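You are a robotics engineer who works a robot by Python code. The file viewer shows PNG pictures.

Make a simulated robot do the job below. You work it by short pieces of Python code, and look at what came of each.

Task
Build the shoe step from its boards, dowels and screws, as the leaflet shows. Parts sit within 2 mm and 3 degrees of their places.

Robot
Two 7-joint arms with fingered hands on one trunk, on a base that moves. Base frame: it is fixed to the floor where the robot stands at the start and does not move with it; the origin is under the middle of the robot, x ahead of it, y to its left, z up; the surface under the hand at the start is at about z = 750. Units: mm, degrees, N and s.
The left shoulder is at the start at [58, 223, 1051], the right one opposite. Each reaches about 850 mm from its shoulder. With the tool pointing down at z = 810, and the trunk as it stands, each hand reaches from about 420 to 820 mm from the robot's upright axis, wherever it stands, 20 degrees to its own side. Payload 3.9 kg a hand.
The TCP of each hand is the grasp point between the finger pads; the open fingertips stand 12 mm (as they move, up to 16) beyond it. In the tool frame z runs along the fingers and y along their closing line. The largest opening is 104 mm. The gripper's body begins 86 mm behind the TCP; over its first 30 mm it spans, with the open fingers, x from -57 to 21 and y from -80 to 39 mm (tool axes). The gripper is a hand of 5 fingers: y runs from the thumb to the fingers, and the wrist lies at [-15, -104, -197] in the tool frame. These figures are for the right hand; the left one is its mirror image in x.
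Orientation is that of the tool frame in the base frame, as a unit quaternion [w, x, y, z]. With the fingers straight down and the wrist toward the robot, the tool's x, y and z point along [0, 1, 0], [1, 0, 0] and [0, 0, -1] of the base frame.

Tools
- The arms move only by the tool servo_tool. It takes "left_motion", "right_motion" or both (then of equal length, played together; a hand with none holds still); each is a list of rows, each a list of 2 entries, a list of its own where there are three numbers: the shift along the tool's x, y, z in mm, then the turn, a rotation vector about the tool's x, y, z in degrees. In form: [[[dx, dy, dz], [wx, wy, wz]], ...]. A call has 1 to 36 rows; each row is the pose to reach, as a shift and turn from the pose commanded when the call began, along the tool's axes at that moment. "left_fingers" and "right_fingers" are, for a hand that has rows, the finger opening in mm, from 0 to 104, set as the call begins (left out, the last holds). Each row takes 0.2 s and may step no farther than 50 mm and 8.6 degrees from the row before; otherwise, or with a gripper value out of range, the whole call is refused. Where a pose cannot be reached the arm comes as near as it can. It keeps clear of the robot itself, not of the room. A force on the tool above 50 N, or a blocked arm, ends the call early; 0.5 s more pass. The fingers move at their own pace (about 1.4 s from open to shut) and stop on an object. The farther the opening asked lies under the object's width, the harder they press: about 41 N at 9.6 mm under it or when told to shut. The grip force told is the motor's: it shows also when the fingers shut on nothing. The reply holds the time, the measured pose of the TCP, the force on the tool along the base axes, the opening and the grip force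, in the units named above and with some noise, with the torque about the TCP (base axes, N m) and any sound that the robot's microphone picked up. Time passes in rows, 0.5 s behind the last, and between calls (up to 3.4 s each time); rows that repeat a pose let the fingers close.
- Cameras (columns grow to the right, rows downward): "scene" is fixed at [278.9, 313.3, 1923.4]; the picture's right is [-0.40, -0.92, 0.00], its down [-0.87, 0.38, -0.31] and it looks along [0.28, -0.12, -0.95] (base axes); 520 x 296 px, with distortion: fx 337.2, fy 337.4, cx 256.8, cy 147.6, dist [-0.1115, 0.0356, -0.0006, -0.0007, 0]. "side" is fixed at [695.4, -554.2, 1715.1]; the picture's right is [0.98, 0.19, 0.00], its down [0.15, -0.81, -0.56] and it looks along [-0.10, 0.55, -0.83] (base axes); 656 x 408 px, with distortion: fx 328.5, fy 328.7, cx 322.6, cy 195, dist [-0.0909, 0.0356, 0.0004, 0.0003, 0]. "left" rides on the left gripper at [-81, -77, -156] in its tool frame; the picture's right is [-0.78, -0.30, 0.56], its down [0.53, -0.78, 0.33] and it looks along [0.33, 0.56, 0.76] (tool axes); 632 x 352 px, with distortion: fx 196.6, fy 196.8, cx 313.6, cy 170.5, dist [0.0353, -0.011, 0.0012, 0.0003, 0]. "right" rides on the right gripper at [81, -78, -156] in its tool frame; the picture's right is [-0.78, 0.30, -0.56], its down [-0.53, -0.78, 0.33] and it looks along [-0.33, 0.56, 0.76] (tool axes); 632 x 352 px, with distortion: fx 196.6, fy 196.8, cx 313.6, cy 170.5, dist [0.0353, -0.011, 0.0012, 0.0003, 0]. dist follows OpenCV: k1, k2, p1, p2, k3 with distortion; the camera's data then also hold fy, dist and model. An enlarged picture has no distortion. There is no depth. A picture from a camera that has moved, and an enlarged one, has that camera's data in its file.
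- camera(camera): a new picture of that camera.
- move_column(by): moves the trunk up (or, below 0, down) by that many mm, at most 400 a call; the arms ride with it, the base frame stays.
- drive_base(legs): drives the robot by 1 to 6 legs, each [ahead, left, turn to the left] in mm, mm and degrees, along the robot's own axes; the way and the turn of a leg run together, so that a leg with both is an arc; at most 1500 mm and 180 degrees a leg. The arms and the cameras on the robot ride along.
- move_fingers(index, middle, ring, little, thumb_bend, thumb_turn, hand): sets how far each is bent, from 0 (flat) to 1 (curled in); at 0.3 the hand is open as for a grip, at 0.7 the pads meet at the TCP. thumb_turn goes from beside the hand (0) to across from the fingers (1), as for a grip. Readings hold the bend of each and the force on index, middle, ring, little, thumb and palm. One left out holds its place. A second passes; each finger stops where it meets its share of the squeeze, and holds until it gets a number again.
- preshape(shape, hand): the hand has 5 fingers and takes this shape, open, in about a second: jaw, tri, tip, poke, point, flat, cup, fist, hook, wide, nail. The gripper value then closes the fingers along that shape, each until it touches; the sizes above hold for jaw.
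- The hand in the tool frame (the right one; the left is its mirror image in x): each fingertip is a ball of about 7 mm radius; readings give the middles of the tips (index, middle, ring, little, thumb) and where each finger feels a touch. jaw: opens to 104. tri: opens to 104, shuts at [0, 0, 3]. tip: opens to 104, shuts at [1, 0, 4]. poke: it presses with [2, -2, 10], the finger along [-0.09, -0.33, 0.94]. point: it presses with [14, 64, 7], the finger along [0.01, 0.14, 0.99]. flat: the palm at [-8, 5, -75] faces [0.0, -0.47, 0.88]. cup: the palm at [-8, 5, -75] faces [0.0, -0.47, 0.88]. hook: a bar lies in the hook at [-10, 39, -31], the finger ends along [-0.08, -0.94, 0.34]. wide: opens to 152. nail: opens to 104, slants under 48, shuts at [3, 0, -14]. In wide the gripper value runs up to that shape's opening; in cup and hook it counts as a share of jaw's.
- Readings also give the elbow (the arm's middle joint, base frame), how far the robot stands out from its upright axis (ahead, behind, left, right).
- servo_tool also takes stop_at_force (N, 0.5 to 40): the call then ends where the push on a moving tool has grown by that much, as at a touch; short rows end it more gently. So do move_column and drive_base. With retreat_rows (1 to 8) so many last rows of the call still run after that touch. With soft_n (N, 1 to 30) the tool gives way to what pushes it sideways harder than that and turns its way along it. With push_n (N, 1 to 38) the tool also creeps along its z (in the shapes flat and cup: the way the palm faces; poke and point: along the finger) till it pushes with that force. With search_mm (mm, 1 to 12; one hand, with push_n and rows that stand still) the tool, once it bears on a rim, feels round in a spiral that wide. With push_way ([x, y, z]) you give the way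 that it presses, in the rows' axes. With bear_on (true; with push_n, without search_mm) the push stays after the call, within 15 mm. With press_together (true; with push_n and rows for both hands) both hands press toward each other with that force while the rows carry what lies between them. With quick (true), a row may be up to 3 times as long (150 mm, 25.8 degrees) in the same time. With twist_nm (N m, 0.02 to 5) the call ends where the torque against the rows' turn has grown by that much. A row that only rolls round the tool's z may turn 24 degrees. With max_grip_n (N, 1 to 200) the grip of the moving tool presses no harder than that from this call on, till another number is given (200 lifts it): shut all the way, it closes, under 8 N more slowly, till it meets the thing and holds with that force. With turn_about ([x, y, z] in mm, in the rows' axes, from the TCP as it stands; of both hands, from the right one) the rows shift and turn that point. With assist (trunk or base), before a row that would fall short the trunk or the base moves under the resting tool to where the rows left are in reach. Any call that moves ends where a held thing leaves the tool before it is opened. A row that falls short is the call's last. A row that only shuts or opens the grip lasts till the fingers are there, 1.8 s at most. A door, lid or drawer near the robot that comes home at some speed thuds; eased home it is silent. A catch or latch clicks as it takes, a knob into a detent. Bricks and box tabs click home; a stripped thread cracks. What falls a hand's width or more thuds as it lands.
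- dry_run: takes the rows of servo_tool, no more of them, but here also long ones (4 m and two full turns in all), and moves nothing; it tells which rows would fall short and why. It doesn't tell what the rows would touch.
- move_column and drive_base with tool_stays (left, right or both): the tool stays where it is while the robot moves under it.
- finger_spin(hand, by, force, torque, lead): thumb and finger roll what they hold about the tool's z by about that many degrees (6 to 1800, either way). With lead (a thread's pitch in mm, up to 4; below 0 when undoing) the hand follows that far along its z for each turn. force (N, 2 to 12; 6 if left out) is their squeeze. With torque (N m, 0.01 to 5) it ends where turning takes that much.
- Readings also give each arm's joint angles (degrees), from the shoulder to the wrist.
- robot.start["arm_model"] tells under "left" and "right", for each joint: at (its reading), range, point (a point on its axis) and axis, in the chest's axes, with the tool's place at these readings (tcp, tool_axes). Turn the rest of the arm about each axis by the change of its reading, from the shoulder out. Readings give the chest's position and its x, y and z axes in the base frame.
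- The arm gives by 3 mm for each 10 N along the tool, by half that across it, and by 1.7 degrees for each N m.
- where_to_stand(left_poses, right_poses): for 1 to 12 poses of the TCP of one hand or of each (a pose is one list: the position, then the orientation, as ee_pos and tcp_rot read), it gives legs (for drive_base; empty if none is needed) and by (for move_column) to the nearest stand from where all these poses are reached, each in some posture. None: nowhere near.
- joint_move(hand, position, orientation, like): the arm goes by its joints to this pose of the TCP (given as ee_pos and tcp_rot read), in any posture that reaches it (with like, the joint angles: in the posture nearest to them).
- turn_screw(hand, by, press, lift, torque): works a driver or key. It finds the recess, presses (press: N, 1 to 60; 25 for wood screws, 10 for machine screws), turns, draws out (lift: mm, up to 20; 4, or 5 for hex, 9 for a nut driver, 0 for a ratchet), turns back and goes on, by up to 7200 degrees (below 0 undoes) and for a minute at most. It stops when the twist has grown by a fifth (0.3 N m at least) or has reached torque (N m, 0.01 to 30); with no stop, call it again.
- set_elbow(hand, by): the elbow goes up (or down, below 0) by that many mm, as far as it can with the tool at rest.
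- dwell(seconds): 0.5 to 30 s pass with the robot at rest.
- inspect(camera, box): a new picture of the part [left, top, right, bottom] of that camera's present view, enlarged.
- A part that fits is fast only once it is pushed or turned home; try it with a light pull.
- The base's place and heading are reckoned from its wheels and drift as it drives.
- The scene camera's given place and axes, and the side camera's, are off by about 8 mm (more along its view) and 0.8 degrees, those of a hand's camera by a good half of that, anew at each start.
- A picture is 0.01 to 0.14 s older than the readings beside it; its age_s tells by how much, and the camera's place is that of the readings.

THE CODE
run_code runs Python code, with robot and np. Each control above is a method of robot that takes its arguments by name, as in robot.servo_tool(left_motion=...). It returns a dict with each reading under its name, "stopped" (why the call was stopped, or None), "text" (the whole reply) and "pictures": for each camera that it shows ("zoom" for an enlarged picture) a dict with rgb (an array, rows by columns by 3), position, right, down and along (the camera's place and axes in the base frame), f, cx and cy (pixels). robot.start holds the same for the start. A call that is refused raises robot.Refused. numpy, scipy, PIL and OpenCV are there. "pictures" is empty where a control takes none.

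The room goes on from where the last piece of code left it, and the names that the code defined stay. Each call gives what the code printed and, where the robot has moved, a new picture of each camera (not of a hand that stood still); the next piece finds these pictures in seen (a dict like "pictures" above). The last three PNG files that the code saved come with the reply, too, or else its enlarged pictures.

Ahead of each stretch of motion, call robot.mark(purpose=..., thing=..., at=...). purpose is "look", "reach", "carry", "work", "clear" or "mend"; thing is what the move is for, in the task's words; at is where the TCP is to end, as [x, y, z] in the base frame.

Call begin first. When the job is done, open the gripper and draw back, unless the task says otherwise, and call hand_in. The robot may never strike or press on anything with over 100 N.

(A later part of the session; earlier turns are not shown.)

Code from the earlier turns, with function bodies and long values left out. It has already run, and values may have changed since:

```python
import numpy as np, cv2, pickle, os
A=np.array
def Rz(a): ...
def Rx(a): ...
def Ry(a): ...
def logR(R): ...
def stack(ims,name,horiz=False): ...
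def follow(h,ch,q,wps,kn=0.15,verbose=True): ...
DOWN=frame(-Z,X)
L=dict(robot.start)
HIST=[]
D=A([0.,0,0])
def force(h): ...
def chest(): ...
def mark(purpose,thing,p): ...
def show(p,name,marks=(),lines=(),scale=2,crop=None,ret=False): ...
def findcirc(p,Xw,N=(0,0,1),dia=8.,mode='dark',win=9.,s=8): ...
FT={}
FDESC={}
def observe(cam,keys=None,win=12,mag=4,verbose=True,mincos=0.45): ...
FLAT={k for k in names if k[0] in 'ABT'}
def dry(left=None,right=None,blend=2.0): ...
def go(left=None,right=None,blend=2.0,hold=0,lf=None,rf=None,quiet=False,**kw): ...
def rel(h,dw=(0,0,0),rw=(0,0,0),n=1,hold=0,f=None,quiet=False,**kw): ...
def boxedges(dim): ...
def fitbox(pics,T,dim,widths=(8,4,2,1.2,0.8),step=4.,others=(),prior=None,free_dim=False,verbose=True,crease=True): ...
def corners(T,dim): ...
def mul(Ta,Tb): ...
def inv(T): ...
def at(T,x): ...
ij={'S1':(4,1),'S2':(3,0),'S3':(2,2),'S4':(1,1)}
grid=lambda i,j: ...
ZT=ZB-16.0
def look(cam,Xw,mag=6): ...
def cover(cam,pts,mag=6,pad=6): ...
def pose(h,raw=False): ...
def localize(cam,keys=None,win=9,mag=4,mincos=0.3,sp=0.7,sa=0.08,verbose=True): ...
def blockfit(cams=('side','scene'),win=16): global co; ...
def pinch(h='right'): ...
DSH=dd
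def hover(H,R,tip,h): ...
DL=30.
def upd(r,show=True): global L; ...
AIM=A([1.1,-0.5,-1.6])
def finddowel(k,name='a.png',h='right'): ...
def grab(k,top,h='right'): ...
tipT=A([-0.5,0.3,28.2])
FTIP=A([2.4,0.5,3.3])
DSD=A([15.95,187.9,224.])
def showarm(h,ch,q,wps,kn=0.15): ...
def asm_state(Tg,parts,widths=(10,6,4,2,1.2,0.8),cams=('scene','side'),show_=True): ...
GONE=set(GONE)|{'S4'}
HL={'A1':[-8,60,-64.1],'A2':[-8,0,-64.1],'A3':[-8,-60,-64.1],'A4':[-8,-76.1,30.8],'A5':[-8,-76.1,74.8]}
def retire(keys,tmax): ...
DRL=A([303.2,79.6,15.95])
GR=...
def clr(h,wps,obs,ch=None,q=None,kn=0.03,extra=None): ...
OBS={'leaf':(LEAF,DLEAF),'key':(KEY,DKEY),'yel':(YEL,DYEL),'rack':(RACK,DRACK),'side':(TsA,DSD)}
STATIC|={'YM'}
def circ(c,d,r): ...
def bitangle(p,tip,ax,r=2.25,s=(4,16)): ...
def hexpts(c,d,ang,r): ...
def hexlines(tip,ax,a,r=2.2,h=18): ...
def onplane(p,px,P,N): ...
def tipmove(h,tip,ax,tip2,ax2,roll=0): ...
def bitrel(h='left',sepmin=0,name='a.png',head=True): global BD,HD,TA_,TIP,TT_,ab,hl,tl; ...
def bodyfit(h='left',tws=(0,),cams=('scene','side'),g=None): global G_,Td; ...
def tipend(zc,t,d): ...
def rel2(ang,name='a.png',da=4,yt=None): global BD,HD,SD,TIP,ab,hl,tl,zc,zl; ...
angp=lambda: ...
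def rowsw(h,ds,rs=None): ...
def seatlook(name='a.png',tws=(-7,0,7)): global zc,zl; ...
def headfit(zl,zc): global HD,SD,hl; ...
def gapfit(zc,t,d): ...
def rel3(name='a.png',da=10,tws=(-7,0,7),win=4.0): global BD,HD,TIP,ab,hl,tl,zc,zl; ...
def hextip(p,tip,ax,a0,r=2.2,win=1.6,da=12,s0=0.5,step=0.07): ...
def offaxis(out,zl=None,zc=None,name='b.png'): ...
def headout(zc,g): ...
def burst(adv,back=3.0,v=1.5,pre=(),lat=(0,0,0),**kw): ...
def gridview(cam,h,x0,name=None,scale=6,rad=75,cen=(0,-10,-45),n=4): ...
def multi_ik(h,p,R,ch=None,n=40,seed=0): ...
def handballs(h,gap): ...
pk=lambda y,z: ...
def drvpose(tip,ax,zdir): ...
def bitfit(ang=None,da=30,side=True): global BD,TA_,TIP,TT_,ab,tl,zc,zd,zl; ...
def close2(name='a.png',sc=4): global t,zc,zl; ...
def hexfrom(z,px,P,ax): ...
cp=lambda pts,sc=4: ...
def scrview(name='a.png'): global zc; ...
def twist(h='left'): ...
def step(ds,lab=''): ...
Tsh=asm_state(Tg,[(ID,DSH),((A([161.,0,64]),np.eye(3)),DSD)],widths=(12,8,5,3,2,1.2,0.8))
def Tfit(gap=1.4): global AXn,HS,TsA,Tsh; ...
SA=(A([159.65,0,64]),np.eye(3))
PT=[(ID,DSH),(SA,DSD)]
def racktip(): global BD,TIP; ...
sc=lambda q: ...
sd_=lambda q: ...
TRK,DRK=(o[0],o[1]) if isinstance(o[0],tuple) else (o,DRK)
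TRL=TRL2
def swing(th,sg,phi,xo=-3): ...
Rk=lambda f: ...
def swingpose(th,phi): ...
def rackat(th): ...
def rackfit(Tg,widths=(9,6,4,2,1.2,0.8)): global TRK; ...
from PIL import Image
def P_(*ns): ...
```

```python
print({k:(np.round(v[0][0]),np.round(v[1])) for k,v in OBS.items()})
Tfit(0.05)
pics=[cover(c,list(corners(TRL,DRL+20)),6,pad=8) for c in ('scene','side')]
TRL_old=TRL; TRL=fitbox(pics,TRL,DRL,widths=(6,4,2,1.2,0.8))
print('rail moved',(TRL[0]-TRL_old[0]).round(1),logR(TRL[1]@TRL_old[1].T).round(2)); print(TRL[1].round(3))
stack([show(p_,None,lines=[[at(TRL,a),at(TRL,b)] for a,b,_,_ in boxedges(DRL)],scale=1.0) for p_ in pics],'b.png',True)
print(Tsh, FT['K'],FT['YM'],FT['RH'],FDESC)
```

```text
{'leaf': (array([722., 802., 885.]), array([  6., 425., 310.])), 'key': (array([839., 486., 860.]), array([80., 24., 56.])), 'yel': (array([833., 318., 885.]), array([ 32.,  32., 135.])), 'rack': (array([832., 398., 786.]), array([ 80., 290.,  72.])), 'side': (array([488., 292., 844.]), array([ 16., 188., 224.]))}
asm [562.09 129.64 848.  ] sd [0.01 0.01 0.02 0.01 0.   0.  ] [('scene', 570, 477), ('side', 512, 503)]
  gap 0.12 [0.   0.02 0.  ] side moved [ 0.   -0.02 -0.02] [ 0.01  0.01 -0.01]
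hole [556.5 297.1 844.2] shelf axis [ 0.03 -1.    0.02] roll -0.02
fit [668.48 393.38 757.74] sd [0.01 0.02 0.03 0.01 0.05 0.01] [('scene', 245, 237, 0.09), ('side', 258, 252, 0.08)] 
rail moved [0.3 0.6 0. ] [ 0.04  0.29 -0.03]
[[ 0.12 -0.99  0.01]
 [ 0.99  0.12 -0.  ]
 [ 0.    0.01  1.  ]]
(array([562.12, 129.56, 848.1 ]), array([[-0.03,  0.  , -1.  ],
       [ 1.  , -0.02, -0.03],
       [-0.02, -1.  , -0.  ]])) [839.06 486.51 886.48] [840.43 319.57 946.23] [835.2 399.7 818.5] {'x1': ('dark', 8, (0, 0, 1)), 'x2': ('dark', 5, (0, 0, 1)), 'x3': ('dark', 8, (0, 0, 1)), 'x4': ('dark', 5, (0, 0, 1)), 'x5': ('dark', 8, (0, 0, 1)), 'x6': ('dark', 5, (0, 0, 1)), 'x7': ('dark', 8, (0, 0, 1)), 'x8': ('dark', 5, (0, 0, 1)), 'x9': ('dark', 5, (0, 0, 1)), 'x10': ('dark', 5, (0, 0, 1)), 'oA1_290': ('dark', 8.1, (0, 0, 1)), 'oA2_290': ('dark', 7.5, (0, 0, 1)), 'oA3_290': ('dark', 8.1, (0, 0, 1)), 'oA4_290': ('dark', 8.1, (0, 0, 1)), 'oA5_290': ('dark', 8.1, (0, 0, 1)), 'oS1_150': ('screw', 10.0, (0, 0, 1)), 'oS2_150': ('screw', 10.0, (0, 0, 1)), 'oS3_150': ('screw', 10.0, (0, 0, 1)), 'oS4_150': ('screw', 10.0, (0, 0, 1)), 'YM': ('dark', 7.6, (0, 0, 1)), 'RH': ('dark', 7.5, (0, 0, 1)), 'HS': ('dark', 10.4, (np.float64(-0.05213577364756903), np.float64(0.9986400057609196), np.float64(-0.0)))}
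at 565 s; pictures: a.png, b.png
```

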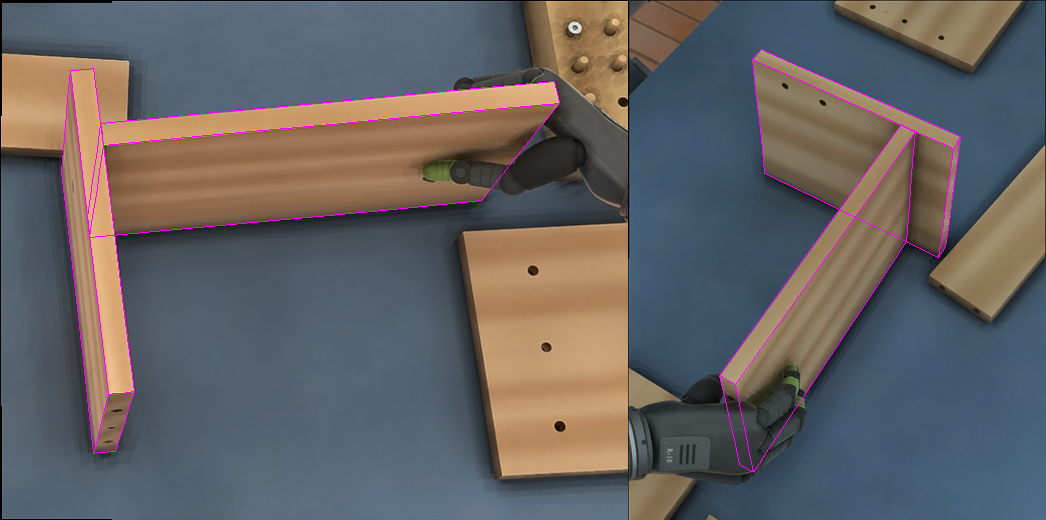

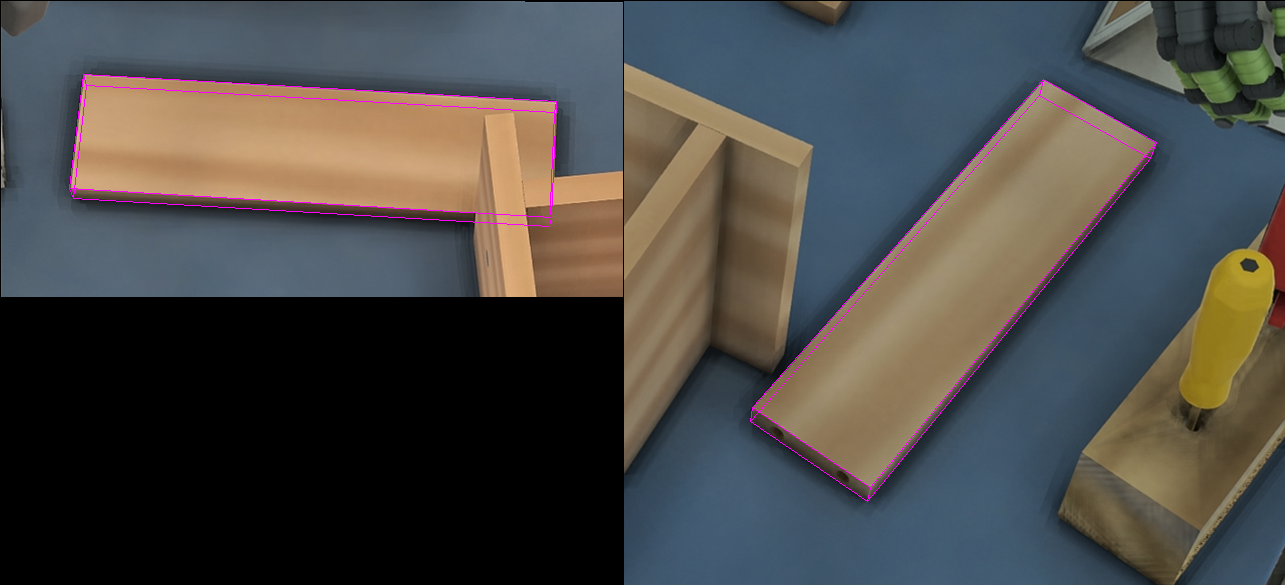

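```python
retire(['K','YM','RH'],565)
for k in ('K','YM','RH'): STATIC.discard(k)
I3=np.eye(3)
OBS={'leaf':OBS['leaf'],'rack':(TRK,DRK),'key':((at(TRK,[0,82,75]),TRK[1]),A([80,24,56])),'yel':((at(TRK,[0,-80,100]),TRK[1]),A([32,32,135])),'drv':((at(TRK,[0,0,120]),TRK[1]),A([46,46,150]))}
pr,Rr=pose('right'); GRn=mul(inv(Tsh),(pr,Rr)); print('grip',GRn[0].round(1),GRn[1].round(2))
def dragup(th,ex=0):
    t=np.radians(th); f=th/90
    return A([pr[0]-4*min(1,th/15),pr[1]+(125-pr[1])*f,ZT+1.0+258.3*np.sin(t)+93.9*np.cos(t)+ex]),Rx(-(th-1))@Rr
TH=[(10,0),(20,0),(30,0),(40,.5),(50,1.5),(60,3),(70,6),(80,10),(90,16)]
wr=[dragup(*a) for a in TH]
q=showarm('right',chest(),L['right_joint angles'],wr+[(wr[-1][0]+[0,0,15],wr[-1][1]),(wr[-1][0]+[95,0,15],wr[-1][1])],kn=0.03)
for a,w in zip(TH,wr):
    T=mul(w,inv(GRn)); c=A(list(corners(mul(T,SA),DSD))); i=c[:,2].argsort()[:2]; print(a,c[i].round(1).tolist(),'maxY',c[:,1].max().round())
wl=[(A([720,480,1010]),pose('left')[1]),(A([640,540,930]),Rz(-20)@DOWN)]
clr('left',wl,OBS,extra=handballs('left',72))
dry(left=wl,right=wr)
```

```text
grip [-89.6   0.3  -1.6] [[ 0.48  0.07  0.88]
 [-0.86 -0.14  0.48]
 [ 0.16 -0.99 -0.  ]]
   [564.  49. 888.] [ 49  85 -52 100 144 -37 -13] marg 20 elbow [ 177. -185. 1043.] wrist [ 469. -126.  989.] rail 135
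   [563.  59. 927.] [ 58  85 -50 107 120 -42  10] marg 37 elbow [ 178. -186. 1052.] wrist [ 468.  -97. 1057.] rail 136
   [563.  68. 961.] [ 67  82 -47 111 103 -54  25] marg 33 elbow [ 198. -182. 1049.] wrist [ 468.  -62. 1116.] rail 139
   [563.  78. 989.] [ 76  75 -46 113  92 -69  33] marg 31 elbow [ 232. -173. 1045.] wrist [ 468.  -24. 1164.] rail 147
   [ 563.   87. 1010.] [ 84  68 -47 114  84 -83  37] marg 30 elbow [ 272. -159. 1051.] wrist [ 468.   17. 1200.] rail 163
   [ 563.   97. 1024.] [ 92  62 -52 115  78 -93  39] marg 22 elbow [ 307. -141. 1065.] wrist [ 468.   61. 1224.] rail 183
   [ 563.  106. 1031.] [  99   56  -59  115   73 -101   39] marg 14 elbow [ 334. -121. 1084.] wrist [ 468.  106. 1234.] rail 206
   [ 563.  116. 1031.] [ 105   51  -67  116   69 -107   40] marg 8 elbow [ 355. -102. 1105.] wrist [ 468.  150. 1231.] rail 231
   [ 563.  125. 1025.] [ 110   46  -76  116   66 -110   42] marg 5 elbow [ 373.  -80. 1126.] wrist [ 468.  194. 1215.] rail 258
   [ 563.  125. 1040.] [ 114   45  -77  115   68 -110   41] marg 5 elbow [ 371.  -78. 1139.] wrist [ 468.  194. 1230.] rail 264
   [ 658.  125. 1040.] [116  38 -86  94  64 -98  31] marg 17 elbow [ 394.  -45. 1152.] wrist [ 563.  194. 1230.] rail 261
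  worst 0.0
(10, 0) [[601.9, 287.3, 749.7], [378.0, 279.8, 750.8]] maxY 321.0
(20, 0) [[600.5, 269.2, 749.7], [376.7, 262.0, 752.2]] maxY 334.0
(30, 0) [[600.5, 244.6, 749.8], [376.7, 237.9, 753.4]] maxY 339.0
(40, 0.5) [[600.5, 214.7, 750.4], [376.7, 208.8, 755.1]] maxY 336.0
(50, 1.5) [[600.5, 180.6, 751.6], [376.7, 175.6, 757.2]] maxY 325.0
(60, 3) [[600.5, 143.7, 753.2], [376.7, 139.7, 759.6]] maxY 307.0
(70, 6) [[600.5, 105.4, 756.3], [376.7, 102.6, 763.4]] maxY 282.0
(80, 10) [[600.5, 67.0, 760.5], [376.7, 65.5, 767.9]] maxY 252.0
(90, 16) [[600.3, 218.1, 765.8], [600.5, 30.2, 766.6]] maxY 218.0
  err 0.0 marg 40 {'leaf': 55, 'rack': 160, 'key': 103, 'yel': 50, 'drv': 16} rail 164 end [102  49 -85 104  73 -67  38]
rows 16 every row is in reach
left fingertips at the last pose, as now bent (base frame): [[821.0, 238.0, 927.0], [832.0, 251.0, 927.0], [842.0, 264.0, 931.0], [853.0, 274.0, 944.0], [759.0, 300.0, 928.0]]
right fingertips at the last pose, as now bent (base frame): [[582.0, -85.0, 1017.0], [577.0, -99.0, 1027.0], [573.0, -111.0, 1037.0], [574.0, -119.0, 1055.0], [556.0, -83.0, 1024.0]]
at 565 s; pictures: scene, side
```

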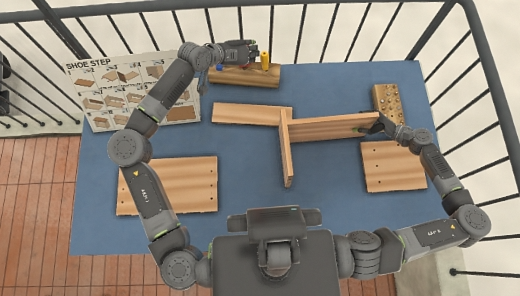

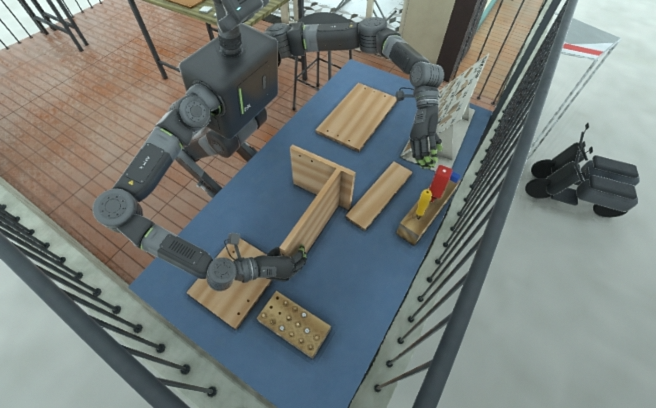

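```python
wr=[]
for th,ex in TH:
    p_,R_=dragup(th,ex); k=max(0,(th-60)/30)
    wr.append((p_+[12*k*k,0,0],Ry(1.5*k)@R_,20,3.6))
T=mul(wr[-1][:2],inv(GRn)); print(T[1].round(3), A(list(corners(mul(T,SA),DSD))).round(0).tolist())
mark('carry','shelf with left side',wr[-1][0])
r=go(left=wl,right=wr,hold=3)
Tsh=asm_state(mul(pose('right'),inv(GRn)),PT,widths=(14,10,6,4,2,1.2,0.8))
print(Tsh[1].round(3),A(list(corners(mul(Tsh,SA),DSD))).round(1).tolist())
g=mul(inv(Tsh),pose('right')); print('grip',g[0].round(1),logR(g[1]@GRn[1].T).round(1))
```

```text
[[-0.06  0.   -1.  ]
 [-0.01 -1.   -0.  ]
 [-1.    0.01  0.06]] [[606.0, 218.0, 781.0], [383.0, 218.0, 794.0], [607.0, 30.0, 782.0], [383.0, 30.0, 795.0], [606.0, 218.0, 765.0], [382.0, 218.0, 778.0], [606.0, 30.0, 766.0], [382.0, 30.0, 779.0]]
t=571.7 stopped=None | left joints allow a turn about the tool's z of: [140.0, -170.0] | right joints allow a turn about the tool's z of: [110.0, -140.0] | stops so far: 1, the hardest at 52 N
  L [640.4 540.2 929.9] z [ 0.  0. -1.] y [ 0.94 -0.34  0.  ] F [-0.7 -0.1 -0.1] M [ 0.01 -0.02 -0.01] gap 71.6 grip 0.1 q [ 126   46 -116  104   83  -50   42]
  R [ 575.1  127.8 1023.1] z [-0.05 -0.49 -0.87] y [ 0.98  0.14 -0.14] F [ 0.7 -0.6 -9.7] M [ 0.17 -0.15  0.03] gap 6.7 grip 41.2 q [ 111   44  -78  113   66 -109   40]
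asm [576.47 116.72 930.25] sd [0.01 0.02 0.03 0.01 0.   0.01] [('scene', 341, 269), ('side', 505, 407)]
[[ 0.02 -0.   -1.  ]
 [-0.1  -1.    0.  ]
 [-0.99  0.1  -0.02]] [[628.4, 195.8, 771.6], [404.5, 196.0, 766.1], [627.8, 8.8, 789.4], [403.9, 9.0, 783.9], [628.8, 194.3, 755.7], [404.9, 194.5, 750.3], [628.2, 7.3, 773.5], [404.2, 7.5, 768.1]]
grip [-93.5  -2.3  -0.8] [-0.3 -5.  -5.2]
at 572 s; pictures: scene, right, left, side, a.png
```

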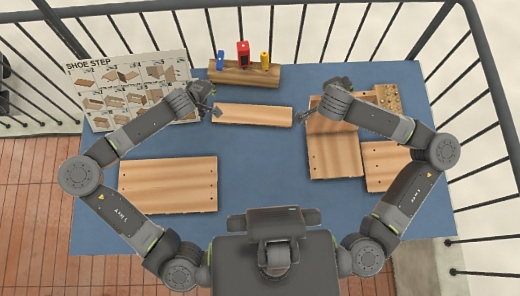

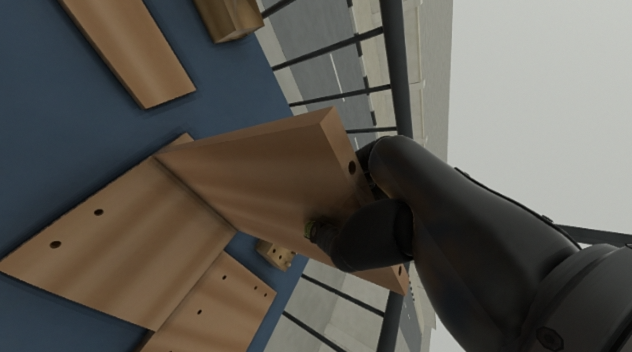

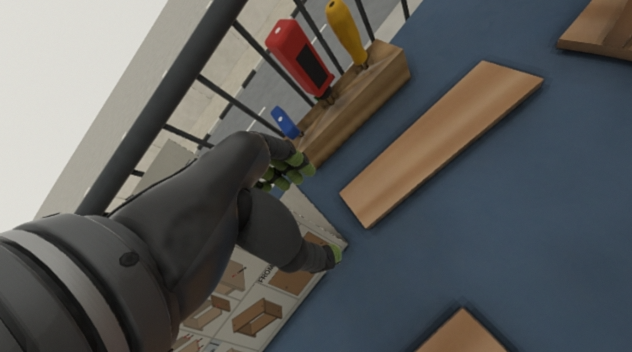

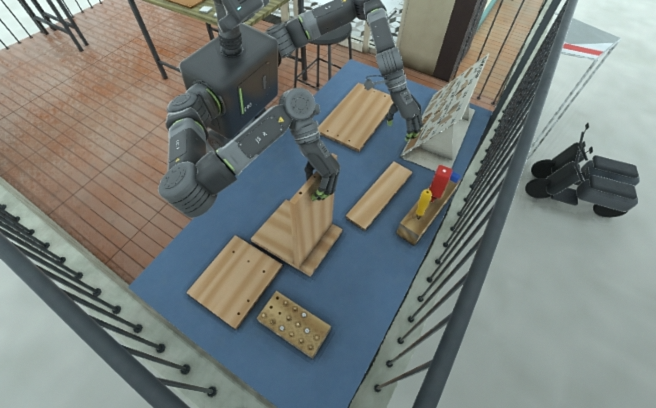

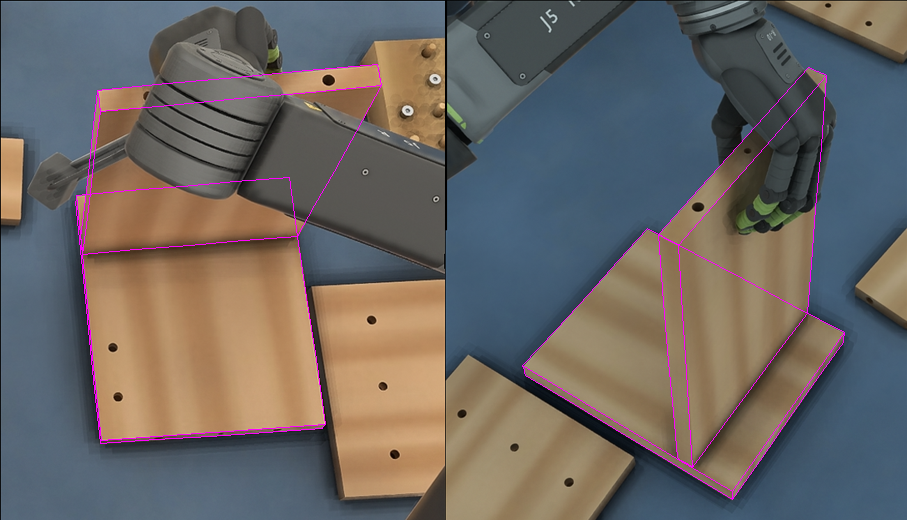

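```python
GRn=mul(inv(Tsh),pose('right'))
RUP=np.stack([A([0,0,-1.]),A([0,-1.,0]),A([-1.,0,0])],1); print(np.linalg.det(RUP))
def Tup(x,y,lift,yaw=0): return A([x,y,ZT+167.6+lift]),Rz(yaw)@RUP
w1=mul(Tup(590,126,16),GRn); w2=mul(Tup(652,126,16),GRn); w3=mul(Tup(652,126,9),GRn)
print([w[0].round(1) for w in (w1,w2,w3)])
ws=[w1+(12,2.5),w2+(16,2.5),w3+(6,2.5)]
clr('right',ws,OBS)
mark('carry','shelf with left side',w3[0])
r=go(right=ws,hold=3)
Tsh=asm_state(mul(pose('right'),inv(GRn)),PT,widths=(10,6,4,2,1.2,0.8))
print(Tsh[1].round(3),A(list(corners(mul(Tsh,SA),DSD))).round(1).tolist()[4:])
g=mul(inv(Tsh),pose('right')); print('grip',g[0].round(1),logR(g[1]@GRn[1].T).round(1))
```

```text
1.0
[array([ 590.8,  128.3, 1026.6]), array([ 652.8,  128.3, 1026.6]), array([ 652.8,  128.3, 1019.6])]
  err 0.0 marg 12 {'leaf': 399, 'rack': 264, 'key': 378, 'yel': 216, 'drv': 262} rail 258 end [118  40 -91  94  72 -92  33]
t=574.5 stopped=None | right joints allow a turn about the tool's z of: [110.0, -100.0] | stops so far: 1, the hardest at 52 N
  R [ 652.1  128.9 1022.3] z [-0.07 -0.41 -0.91] y [ 0.98  0.15 -0.14] F [ -0.9  -0.  -10.7] M [ 0.05 -0.28 -0.02] gap 6.9 grip 40.9 q [113  40 -82  94  67 -98  31]
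asm [652.77 124.74 926.48] sd [0.02 0.02 0.03 0.01 0.01 0.01] [('scene', 459, 412), ('side', 506, 393)]
[[ 0.02  0.04 -1.  ]
 [-0.01 -1.   -0.05]
 [-1.    0.01 -0.02]] [[699.9, 218.8, 758.7], [476.1, 208.6, 754.2], [708.4, 31.1, 761.0], [484.7, 20.9, 756.6]]
grip [-95.9  -3.   -1.4] [ 2.6 -1.1 -0.3]
at 575 s; pictures: scene, right, side, a.png
```

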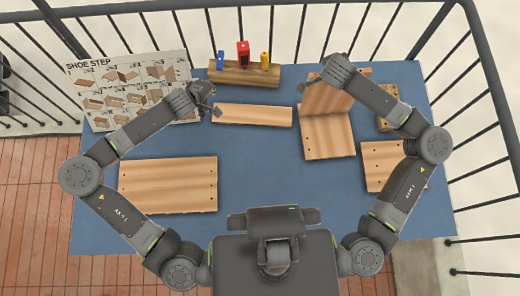

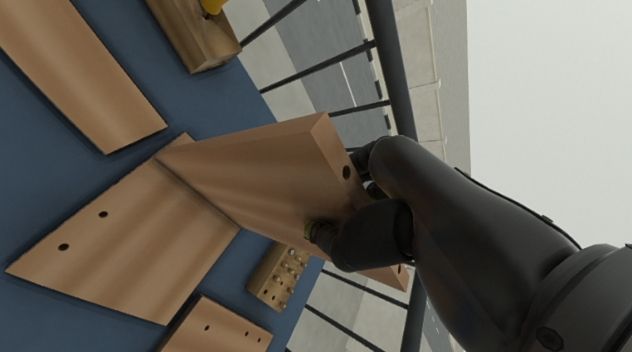

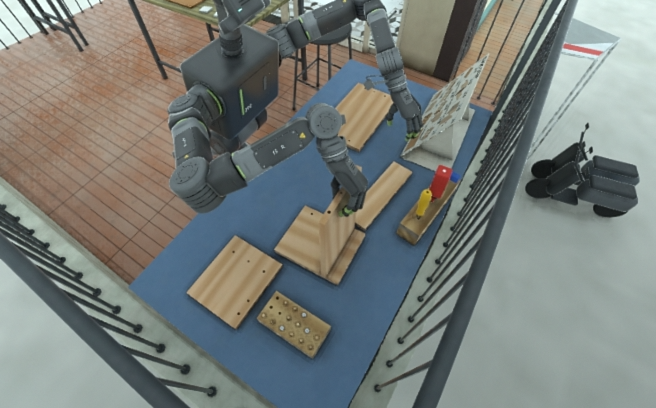

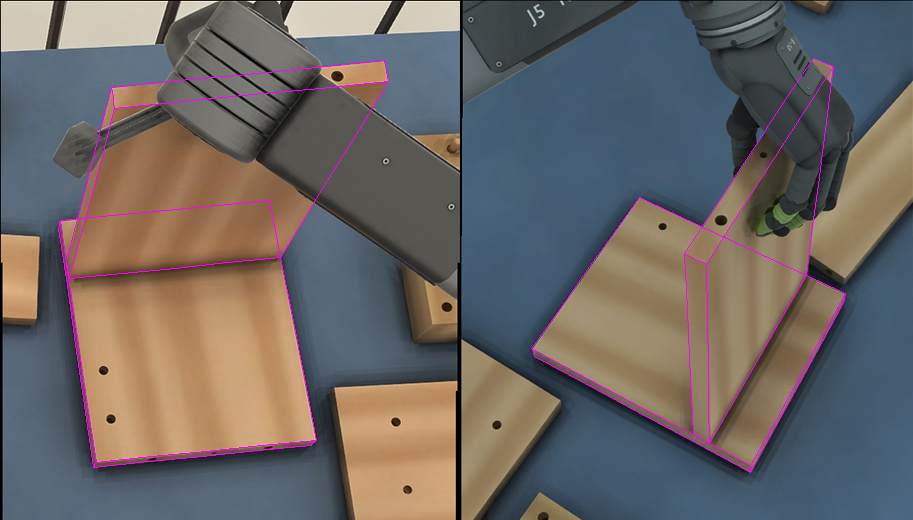

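```python
p,R=pose('right'); mark('carry','shelf with left side',p-[0,0,9])
r=rel('right',[0,0,-12.5],rw=[0,-1.0,0],n=4,hold=2)
Tsh=asm_state((Tsh[0]-[0,0,8.5],Tsh[1]),PT,widths=(8,6,4,2,1.2,0.8))
print(Tsh[1].round(3),A(list(corners(mul(Tsh,SA),DSD))).round(1).tolist()[4:])
blockfit(); keys=[(0,2),(1,0),(1,2),(2,0),(2,1),(3,1),(3,2),(4,2),(5,1),(5,2)]
for k in keys+[(4,1),(3,0),(2,2)]: print(k,grid(*k).round(1))
print(AIM,tipT)
```

```text
t=575.9 stopped=None | right joints allow a turn about the tool's z of: [110.0, -100.0] | stops so far: 1, the hardest at 52 N
  R [ 652.4  129.1 1013. ] z [-0.06 -0.41 -0.91] y [ 0.98  0.15 -0.13] F [ 1.5  0.3 -0.7] M [ 0.08 -0.21  0.  ] gap 7.4 grip 40.8 q [111  41 -83  96  66 -96  33]
asm [650.68 126.49 917.93] sd [0.01 0.02 0.03 0.01 0.   0.01] [('scene', 460, 402), ('side', 474, 332)]
[[-0.    0.05 -1.  ]
 [-0.   -1.   -0.05]
 [-1.    0.    0.  ]] [[693.7, 222.7, 750.2], [470.0, 211.2, 750.4], [703.3, 35.1, 750.3], [479.6, 23.6, 750.5]]
block ['S1', 'S2', 'S3'] moved [-0.08  0.14  0.  ] -0.03
(0, 2) [ 589.3 -160.5  805.4]
(1, 0) [ 619.5 -100.6  805.4]
(1, 2) [ 619.3 -160.6  805.4]
(2, 0) [ 649.5 -100.7  805.5]
(2, 1) [ 649.4 -130.7  805.5]
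(3, 1) [ 679.4 -130.8  805.5]
(3, 2) [ 679.3 -160.8  805.5]
(4, 2) [ 709.3 -160.9  805.5]
(5, 1) [ 739.4 -131.   805.5]
(5, 2) [ 739.3 -161.   805.5]
(4, 1) [ 709.4 -130.9  805.5]
(3, 0) [ 679.5 -100.8  805.5]
(2, 2) [ 649.3 -160.7  805.5]
[ 1.1 -0.5 -1.6] [-0.5  0.3 28.2]
at 576 s; pictures: scene, right, side, a.png
```

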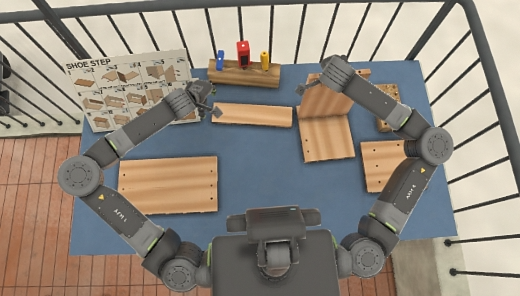

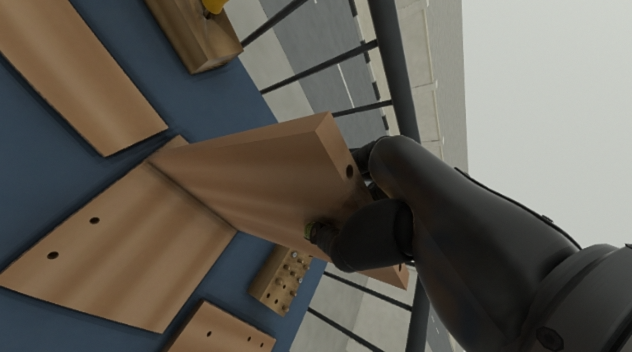

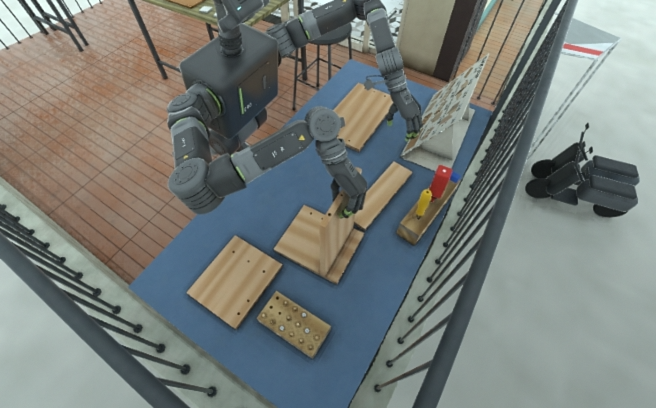

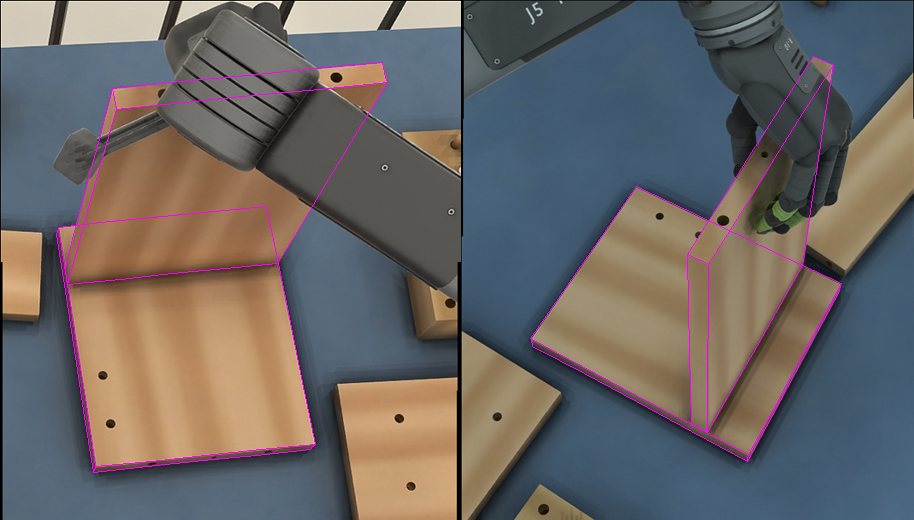

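```python
TsA=mul(Tsh,SA)
for k in ('A4','A5'):
    g=at(TsA,HL[k]); rs_=[]
    for c in ('scene','side'):
        f=findcirc(look(c,g,6),g,dia=8.1,mode='dark',win=8); rs_.append(f); print(k,c,None if f is None else ((f[1]-g).round(2),round(f[2],2),round(f[3],2)))
    FT[k]=np.mean([f[1] for f in rs_ if f is not None],0); print(FT[k].round(2))
RD=Rz(30)@DOWN
OB={'shelf':(Tsh,DSH),**OBS}
for k in keys:
    g=grid(*k); print(k,end=' ')
    clr('right',[(A([640,80,1120]),Rz(0)@Rx(-10)@DOWN),(A([630,-80,1080]),Rz(20)@DOWN),(g+[0,0,60],RD),(g,RD)],{'shelf':OB['shelf']},extra=handballs('right',50))
g=grid(2,0)
for k in ('A4','A5'):
  for yw in (30,15):
    Rh=Rz(yw)@DOWN
    q=clr('right',[(A([640,80,1120]),Rz(0)@Rx(-10)@DOWN),(A([630,-80,1080]),Rz(20)@DOWN),(g+[0,0,60],RD),(g,RD),(g+[0,0,40],RD),(A([545,-10,850]),Rh),(FT[k]+[0,0,45],Rh),(FT[k]+[0,0,15],Rh)],{'shelf':OB['shelf']},extra=handballs('right',18))
```

```text
A4 scene (array([-0.14, -0.11,  0.  ]), np.float64(8.0), 0.04)
A4 side (array([ 0.03, -0.33,  0.  ]), np.float64(8.03), 0.36)
[551.94 197.35 766.32]
A5 scene (array([-0.25, -0.18,  0.  ]), np.float64(8.04), 0.04)
A5 side (array([-0.08, -0.22,  0.  ]), np.float64(8.0), 0.04)
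[507.89 195.11 766.35]
(0, 2)   err 0.0 marg 20 {'shelf': -31} rail 97 end [ 80  80 -81  74 115 -53 -46]
(1, 0)   err 0.0 marg 20 {'shelf': -31} rail 149 end [ 81  75 -80  80 107 -50 -33]
(1, 2)   err 0.0 marg 20 {'shelf': -31} rail 97 end [ 80  74 -77  67 114 -55 -47]
(2, 0)   err 0.0 marg 20 {'shelf': -31} rail 157 end [ 81  69 -78  72 106 -52 -35]
(2, 1)   err 0.0 marg 20 {'shelf': -31} rail 127 end [ 80  69 -76  66 109 -55 -42]
(3, 1)   err 0.0 marg 20 {'shelf': -31} rail 127 end [ 81  62 -73  56 108 -58 -45]
(3, 2)   err 0.0 marg 20 {'shelf': -31} rail 97 end [ 81  60 -71  47 110 -62 -52]
(4, 2)   err 0.0 marg 20 {'shelf': -31} rail 97 end [ 83  51 -68  32 107 -65 -58]
(5, 1)   err 0.0 marg 20 {'shelf': -31} rail 127 end [ 86  44 -68  24 105 -65 -58]
(5, 2)   err 61.4 marg 3 {'shelf': -31} rail 117 end [ 92  34 -64   5 104 -70 -75]
  err 0.0 marg 20 {'shelf': -31} rail 139 end [ 74  58 -79 121  52 -58  39]
  err 0.0 marg 18 {'shelf': -31} rail 139 end [ 75  55 -81 124  42 -68  60]
  err 0.0 marg 13 {'shelf': -31} rail 139 end [ 72  63 -80 130  47 -59  44]
  err 0.0 marg 10 {'shelf': -31} rail 139 end [ 73  59 -82 132  38 -70  64]
at 576 s; pictures: 2466_zoom.png, 2467_zoom.png, 2468_zoom.png
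```

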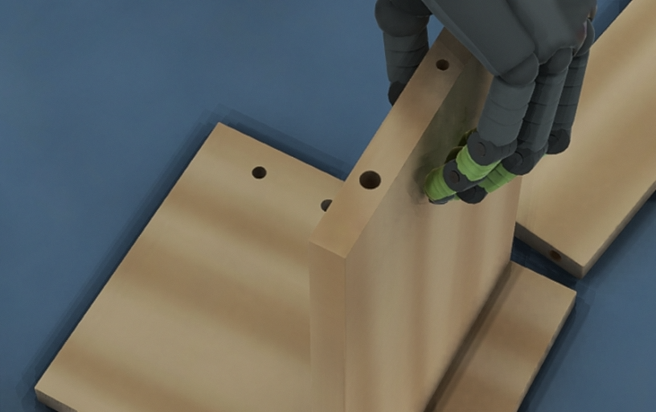

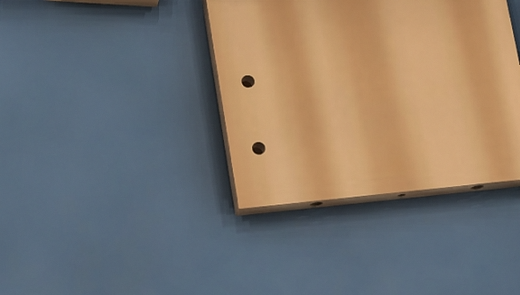

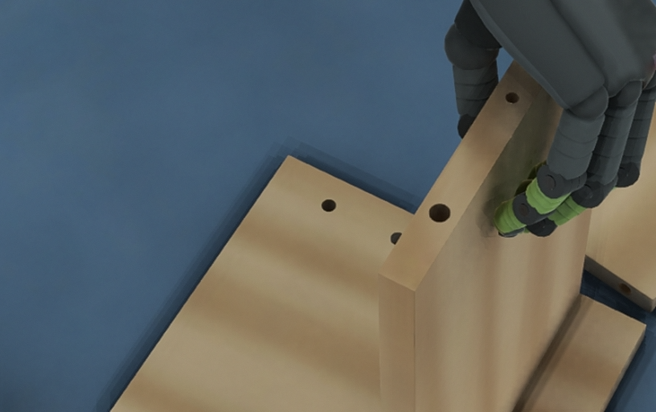

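```python
FT['A4']=at(TsA,HL['A4'])+[-0.15,-0.17,0]; FT['A4'][2]=FT['A5'][2]=ZT+15.95
seen_=set()
for h_ in HIST:
    if 'right_fingertips' in h_ and h_.get('right_shape') in ('tip','poke'):
        key=(h_['right_shape'],round(h_['right_finger_gap']/4))
        if key not in seen_: seen_.add(key); print(h_['time_s'],h_['right_shape'],h_['right_finger_gap'],h_['right_fingertips'])
print([ (round(h_['time_s'],1),h_.get('right_shape'),np.round(h_['right_ee_pos']).tolist(),h_['right_finger_gap']) for h_ in HIST if 'right_ee_pos' in h_ and 95<h_['time_s']<150])
```

```text
36.8 tip 103.5 [[-0.3, 58.2, 3.0], [-8.8, -3.3, -46.2], [-24.9, -7.5, -52.7], [-36.0, -9.6, -56.7], [0.6, -59.1, 1.6]]
44.8 tip 15.0 [[-0.2, 14.9, 4.1], [-9.1, -4.3, -46.7], [-25.2, -6.4, -55.2], [-36.0, -7.5, -62.3], [-0.7, -17.7, 2.5]]
47.9 tip 2.1 [[0.6, 7.2, 4.1], [-8.5, -4.8, -49.8], [-24.0, -6.4, -58.7], [-36.6, -8.0, -64.5], [-0.9, -8.7, 2.6]]
49.3 tip 1.3 [[3.5, -7.7, -2.2], [-9.0, -1.7, -58.8], [-24.5, -3.5, -66.6], [-36.1, -5.2, -70.8], [-5.9, 3.4, -3.1]]
59.6 tip 13.9 [[-0.5, 14.6, 3.9], [-8.4, -3.1, -47.9], [-24.8, -7.1, -56.5], [-37.3, -7.6, -60.8], [-0.1, -15.0, 3.2]]
74.6 tip 18.5 [[0.4, 16.1, 3.9], [-9.0, -3.5, -47.1], [-25.7, -7.6, -55.7], [-37.4, -8.0, -61.7], [-0.1, -17.4, 2.4]]
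77.2 tip 6.4 [[0.7, 9.8, 4.4], [-9.2, -2.8, -50.7], [-25.5, -6.7, -60.4], [-35.8, -8.3, -65.4], [0.2, -7.8, 3.0]]
88.3 poke 0.0 [[0.5, 12.9, 5.8], [-8.3, -4.2, -44.1], [-25.0, -7.9, -49.9], [-39.2, -8.7, -56.7], [35.7, 39.9, -31.0]]
[(96.1, 'poke', [484.0, -5.0, 1077.0], 0.0), (98.2, 'poke', [483.0, -6.0, 1072.0], 0.0), (99.6, 'poke', [482.0, -5.0, 1071.0], 0.0), (100.7, 'poke', [484.0, -5.0, 1069.0], 0.0), (103.5, 'poke', [600.0, -39.0, 1088.0], 0.0), (105.1, 'poke', [601.0, -40.0, 1094.0], 0.0), (106.0, 'poke', [590.0, -35.0, 1093.0], 0.0), (109.0, 'poke', [591.0, -33.0, 1073.0], 0.0), (109.9, 'poke', [591.0, -32.0, 1072.0], 0.0), (110.6, 'poke', [590.0, -34.0, 1071.0], 0.0), (114.0, 'poke', [450.0, -290.0, 1120.0], 0.0), (122.7, 'poke', [451.0, -290.0, 1120.0], 0.0), (124.3, 'poke', [543.0, -332.0, 1118.0], 0.0), (125.2, 'jaw', [543.0, -332.0, 1119.0], 94.8), (130.5, 'jaw', [673.0, -96.0, 1135.0], 44.2), (131.8, 'jaw', [700.0, -109.0, 1080.0], 44.2), (133.9, 'jaw', [700.0, -109.0, 1081.0], 8.6), (139.9, 'jaw', [699.0, -106.0, 1080.0], 7.5), (142.3, 'jaw', [767.0, -151.0, 1048.0], 7.5), (143.5, 'jaw', [768.0, -150.0, 1043.0], 7.4), (144.7, 'jaw', [768.0, -150.0, 1042.0], 7.4), (146.5, 'jaw', [768.0, -149.0, 1035.0], 7.5), (149.3, 'jaw', [767.0, -148.0, 1014.0], 8.5)]
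at 576 s; pictures: none, as the robot has not moved
```

```python
STATIC|={'A4','A5'}
k=(3,2); g=grid(*k)+[0,0,4.8]
p,R=pose('right')
ws=[(p+[0,0,2],R,0.7),(p+[-2,0,50],R,20),(p+[-4,-8,98],R,25),(A([660,-50,1110]),Rz(10)@DOWN),(g+[-6,6,190],Rz(25)@DOWN),(g+[0,0,75],RD)]
q0=follow('right',chest(),L['right_joint angles'],[(w[0],w[1]) for w in ws[:3]],0.03,verbose=False)[1][-1]
clr('right',ws[2:],{'shelf':(Tsh,DSH)},q=q0,extra=handballs('right',64)); print(ws[-1][0])
mark('clear','shelf',ws[2][0])
r=go(right=ws[:3],rf=64,blend=1.5)
mark('reach','dowel',g)
r=go(right=ws[3:])
r=upd(robot.preshape(shape='tip',hand='right'),False)
r=go(right=[(g+[0,0,21]-RD@AIM*0,RD,10)],rf=18,hold=3)
localize('right')
top=finddowel(k)
```

```text
err 0.0 marg 18 {'shelf': 24} rail 111 end [ 91  62 -74  49 107 -69 -47]
[ 679.33 -160.83  885.29]
t=580.5 stopped=None | right joints allow a turn about the tool's z of: [100.0, -90.0] | stops so far: 1, the hardest at 52 N
  R [ 648.   120.8 1107.3] z [-0.06 -0.41 -0.91] y [ 0.98  0.15 -0.13] F [-0.   0.9  0.1] M [ 0.01  0.01 -0.01] gap 63.1 grip 0.1 q [ 120   38  -79   87   71 -103   25]
t=583.4 stopped=None | right joints allow a turn about the tool's z of: [150.0, -20.0] | stops so far: 1, the hardest at 52 N
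  R [ 679.2 -162.4  885.5] z [ 0.01 -0.   -1.  ] y [0.87 0.5  0.  ] F [-0.   0.9  0.1] M [ 0.02 -0.02  0.  ] gap 63.1 grip 0.1 q [ 87  62 -64  50 102 -71 -46]
t=587.1 stopped=None | right joints allow a turn about the tool's z of: [150.0, -20.0] | stops so far: 1, the hardest at 52 N
  R [ 678.1 -159.2  829.9] z [-0.  0. -1.] y [ 0.87  0.5  -0.  ] F [-0.  -0.5  0.7] M [-0.01 -0.03 -0.01] gap 17.5 grip 0.1 q [ 81  61 -67  50 105 -65 -49]
no features
  dowel (3, 2) top off [-0.97  2.78  0.01] up [-0.09  0.03  1.  ]
at 587 s; pictures: scene, right, side, a.png
```

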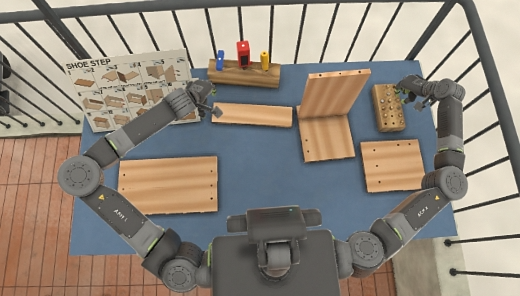

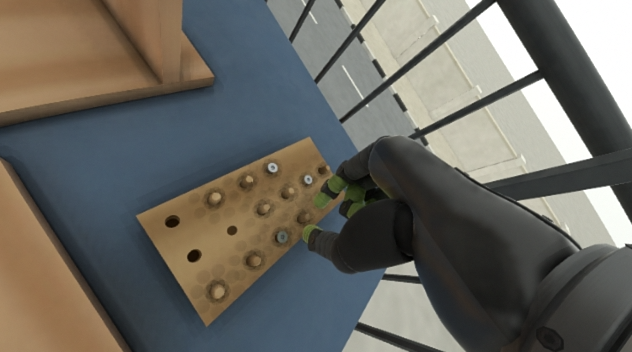

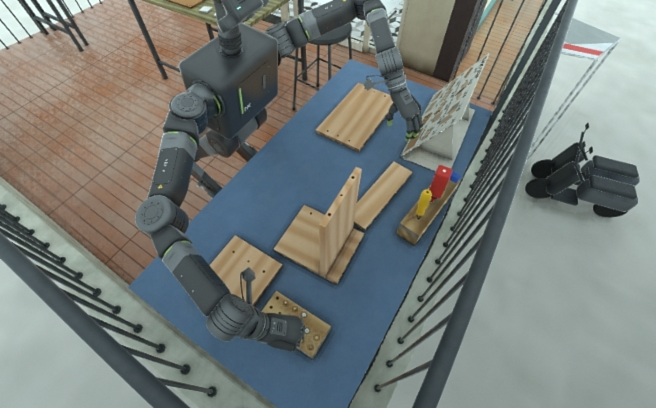

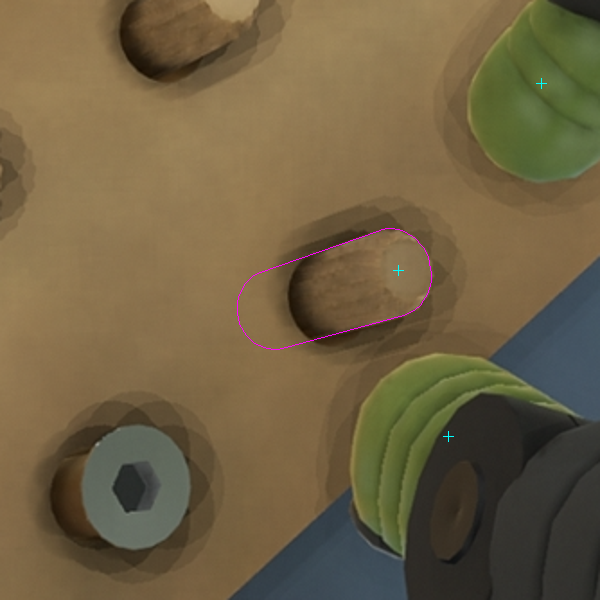

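```python
for s_ in ('S1','S2','S3'): print(s_,FT[s_].round(2),grid(*ij[s_]).round(2))
for s_ in ('S1','S2','S3'): FT[s_]=grid(*ij[s_]).copy(); STATIC.add(s_)
print(D,FLAT)
observe('right',win=12,mincos=0.3)
localize('right')
top=finddowel(k)
print(at(inv(pose('right')),top))
```

```text
S1 [ 708.91 -130.65  805.39] [ 709.42 -130.91  805.51]
S2 [ 679.45 -100.82  805.2 ] [ 679.49 -100.79  805.48]
S3 [ 649.31 -160.74  805.29] [ 649.32 -160.73  805.47]
[ 0.69 -1.05  0.12] {'A3', 'B4', 'A5', 'T4', 'oA1_290', 'B5', 'T5', 'A2', 'A1', 'oA3_290', 'B1', 'T2', 'T3', 'B3', 'A4', 'oA4_290', 'B2', 'oA5_290', 'oA2_290', 'T1', 'T6'}
    S1 [-1.32  2.36  0.  ] d10.0 e0.03;    S2 [-0.97  1.87  0.  ] d10.0 e0.03;    S3 [-0.71  2.19  0.  ] d9.9 e0.03;
  loc right ['S1', 'S2', 'S3'] dv [ 1.54  1.04 -0.56 -0.07  0.1   0.04] rms 0.09 max 0.19
  dowel (3, 2) top off [0.13 0.44 0.01] up [-0.05  0.02  1.  ]
[ 0.17  1.42 20.67]
at 587 s; pictures: a.png
```

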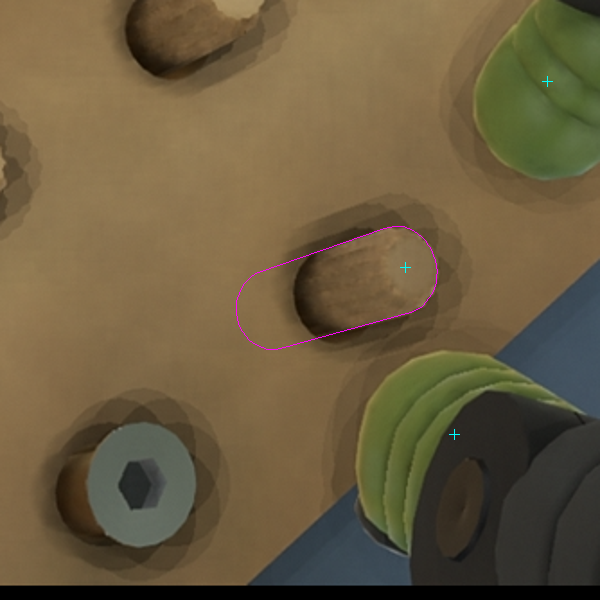

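```python
ok=grab(k,top); print(ok, L['right_finger_gap'],L['right_grasp_force'])
if ok:
    H=FT['A5']; mark('carry','dowel',hover(H,RD,tipT,8))
    r=rel('right',[0,0,26],n=4,quiet=True); pinch('right'); print(L['right_finger_gap'],force('right'))
    z=look('right',at(pose('right'),[0,0,15]),4); Image.fromarray(z['rgb']).save('b.png')
```

```text
aim error [ 0.83 -1.    0.38] F [-0.1 -0.3 -0.2]
  aim error [-0.38 -0.79  0.21]
  tips [[1.1, 11.3, 4.0], [-0.5, -8.2, 3.2]] touch [[1.9, 7.2, 5.7], [0.7, -2.8, 3.0]] axis [[2.7, 3.3], [1.6, 1.1]] F 2.9 2.3
True 6.9 5.8
  tips [[0.8, 9.8, 4.2], [-0.2, -7.6, 3.3]] touch [[0.9, 5.0, 4.9], [0.9, -3.2, 3.1]] axis [[1.0, 1.0], [1.9, 0.7]] F 5.4 5.4
4.7 [ 0.04 -0.09 -0.3 ]
at 592 s; pictures: scene, right, side, b.png
```

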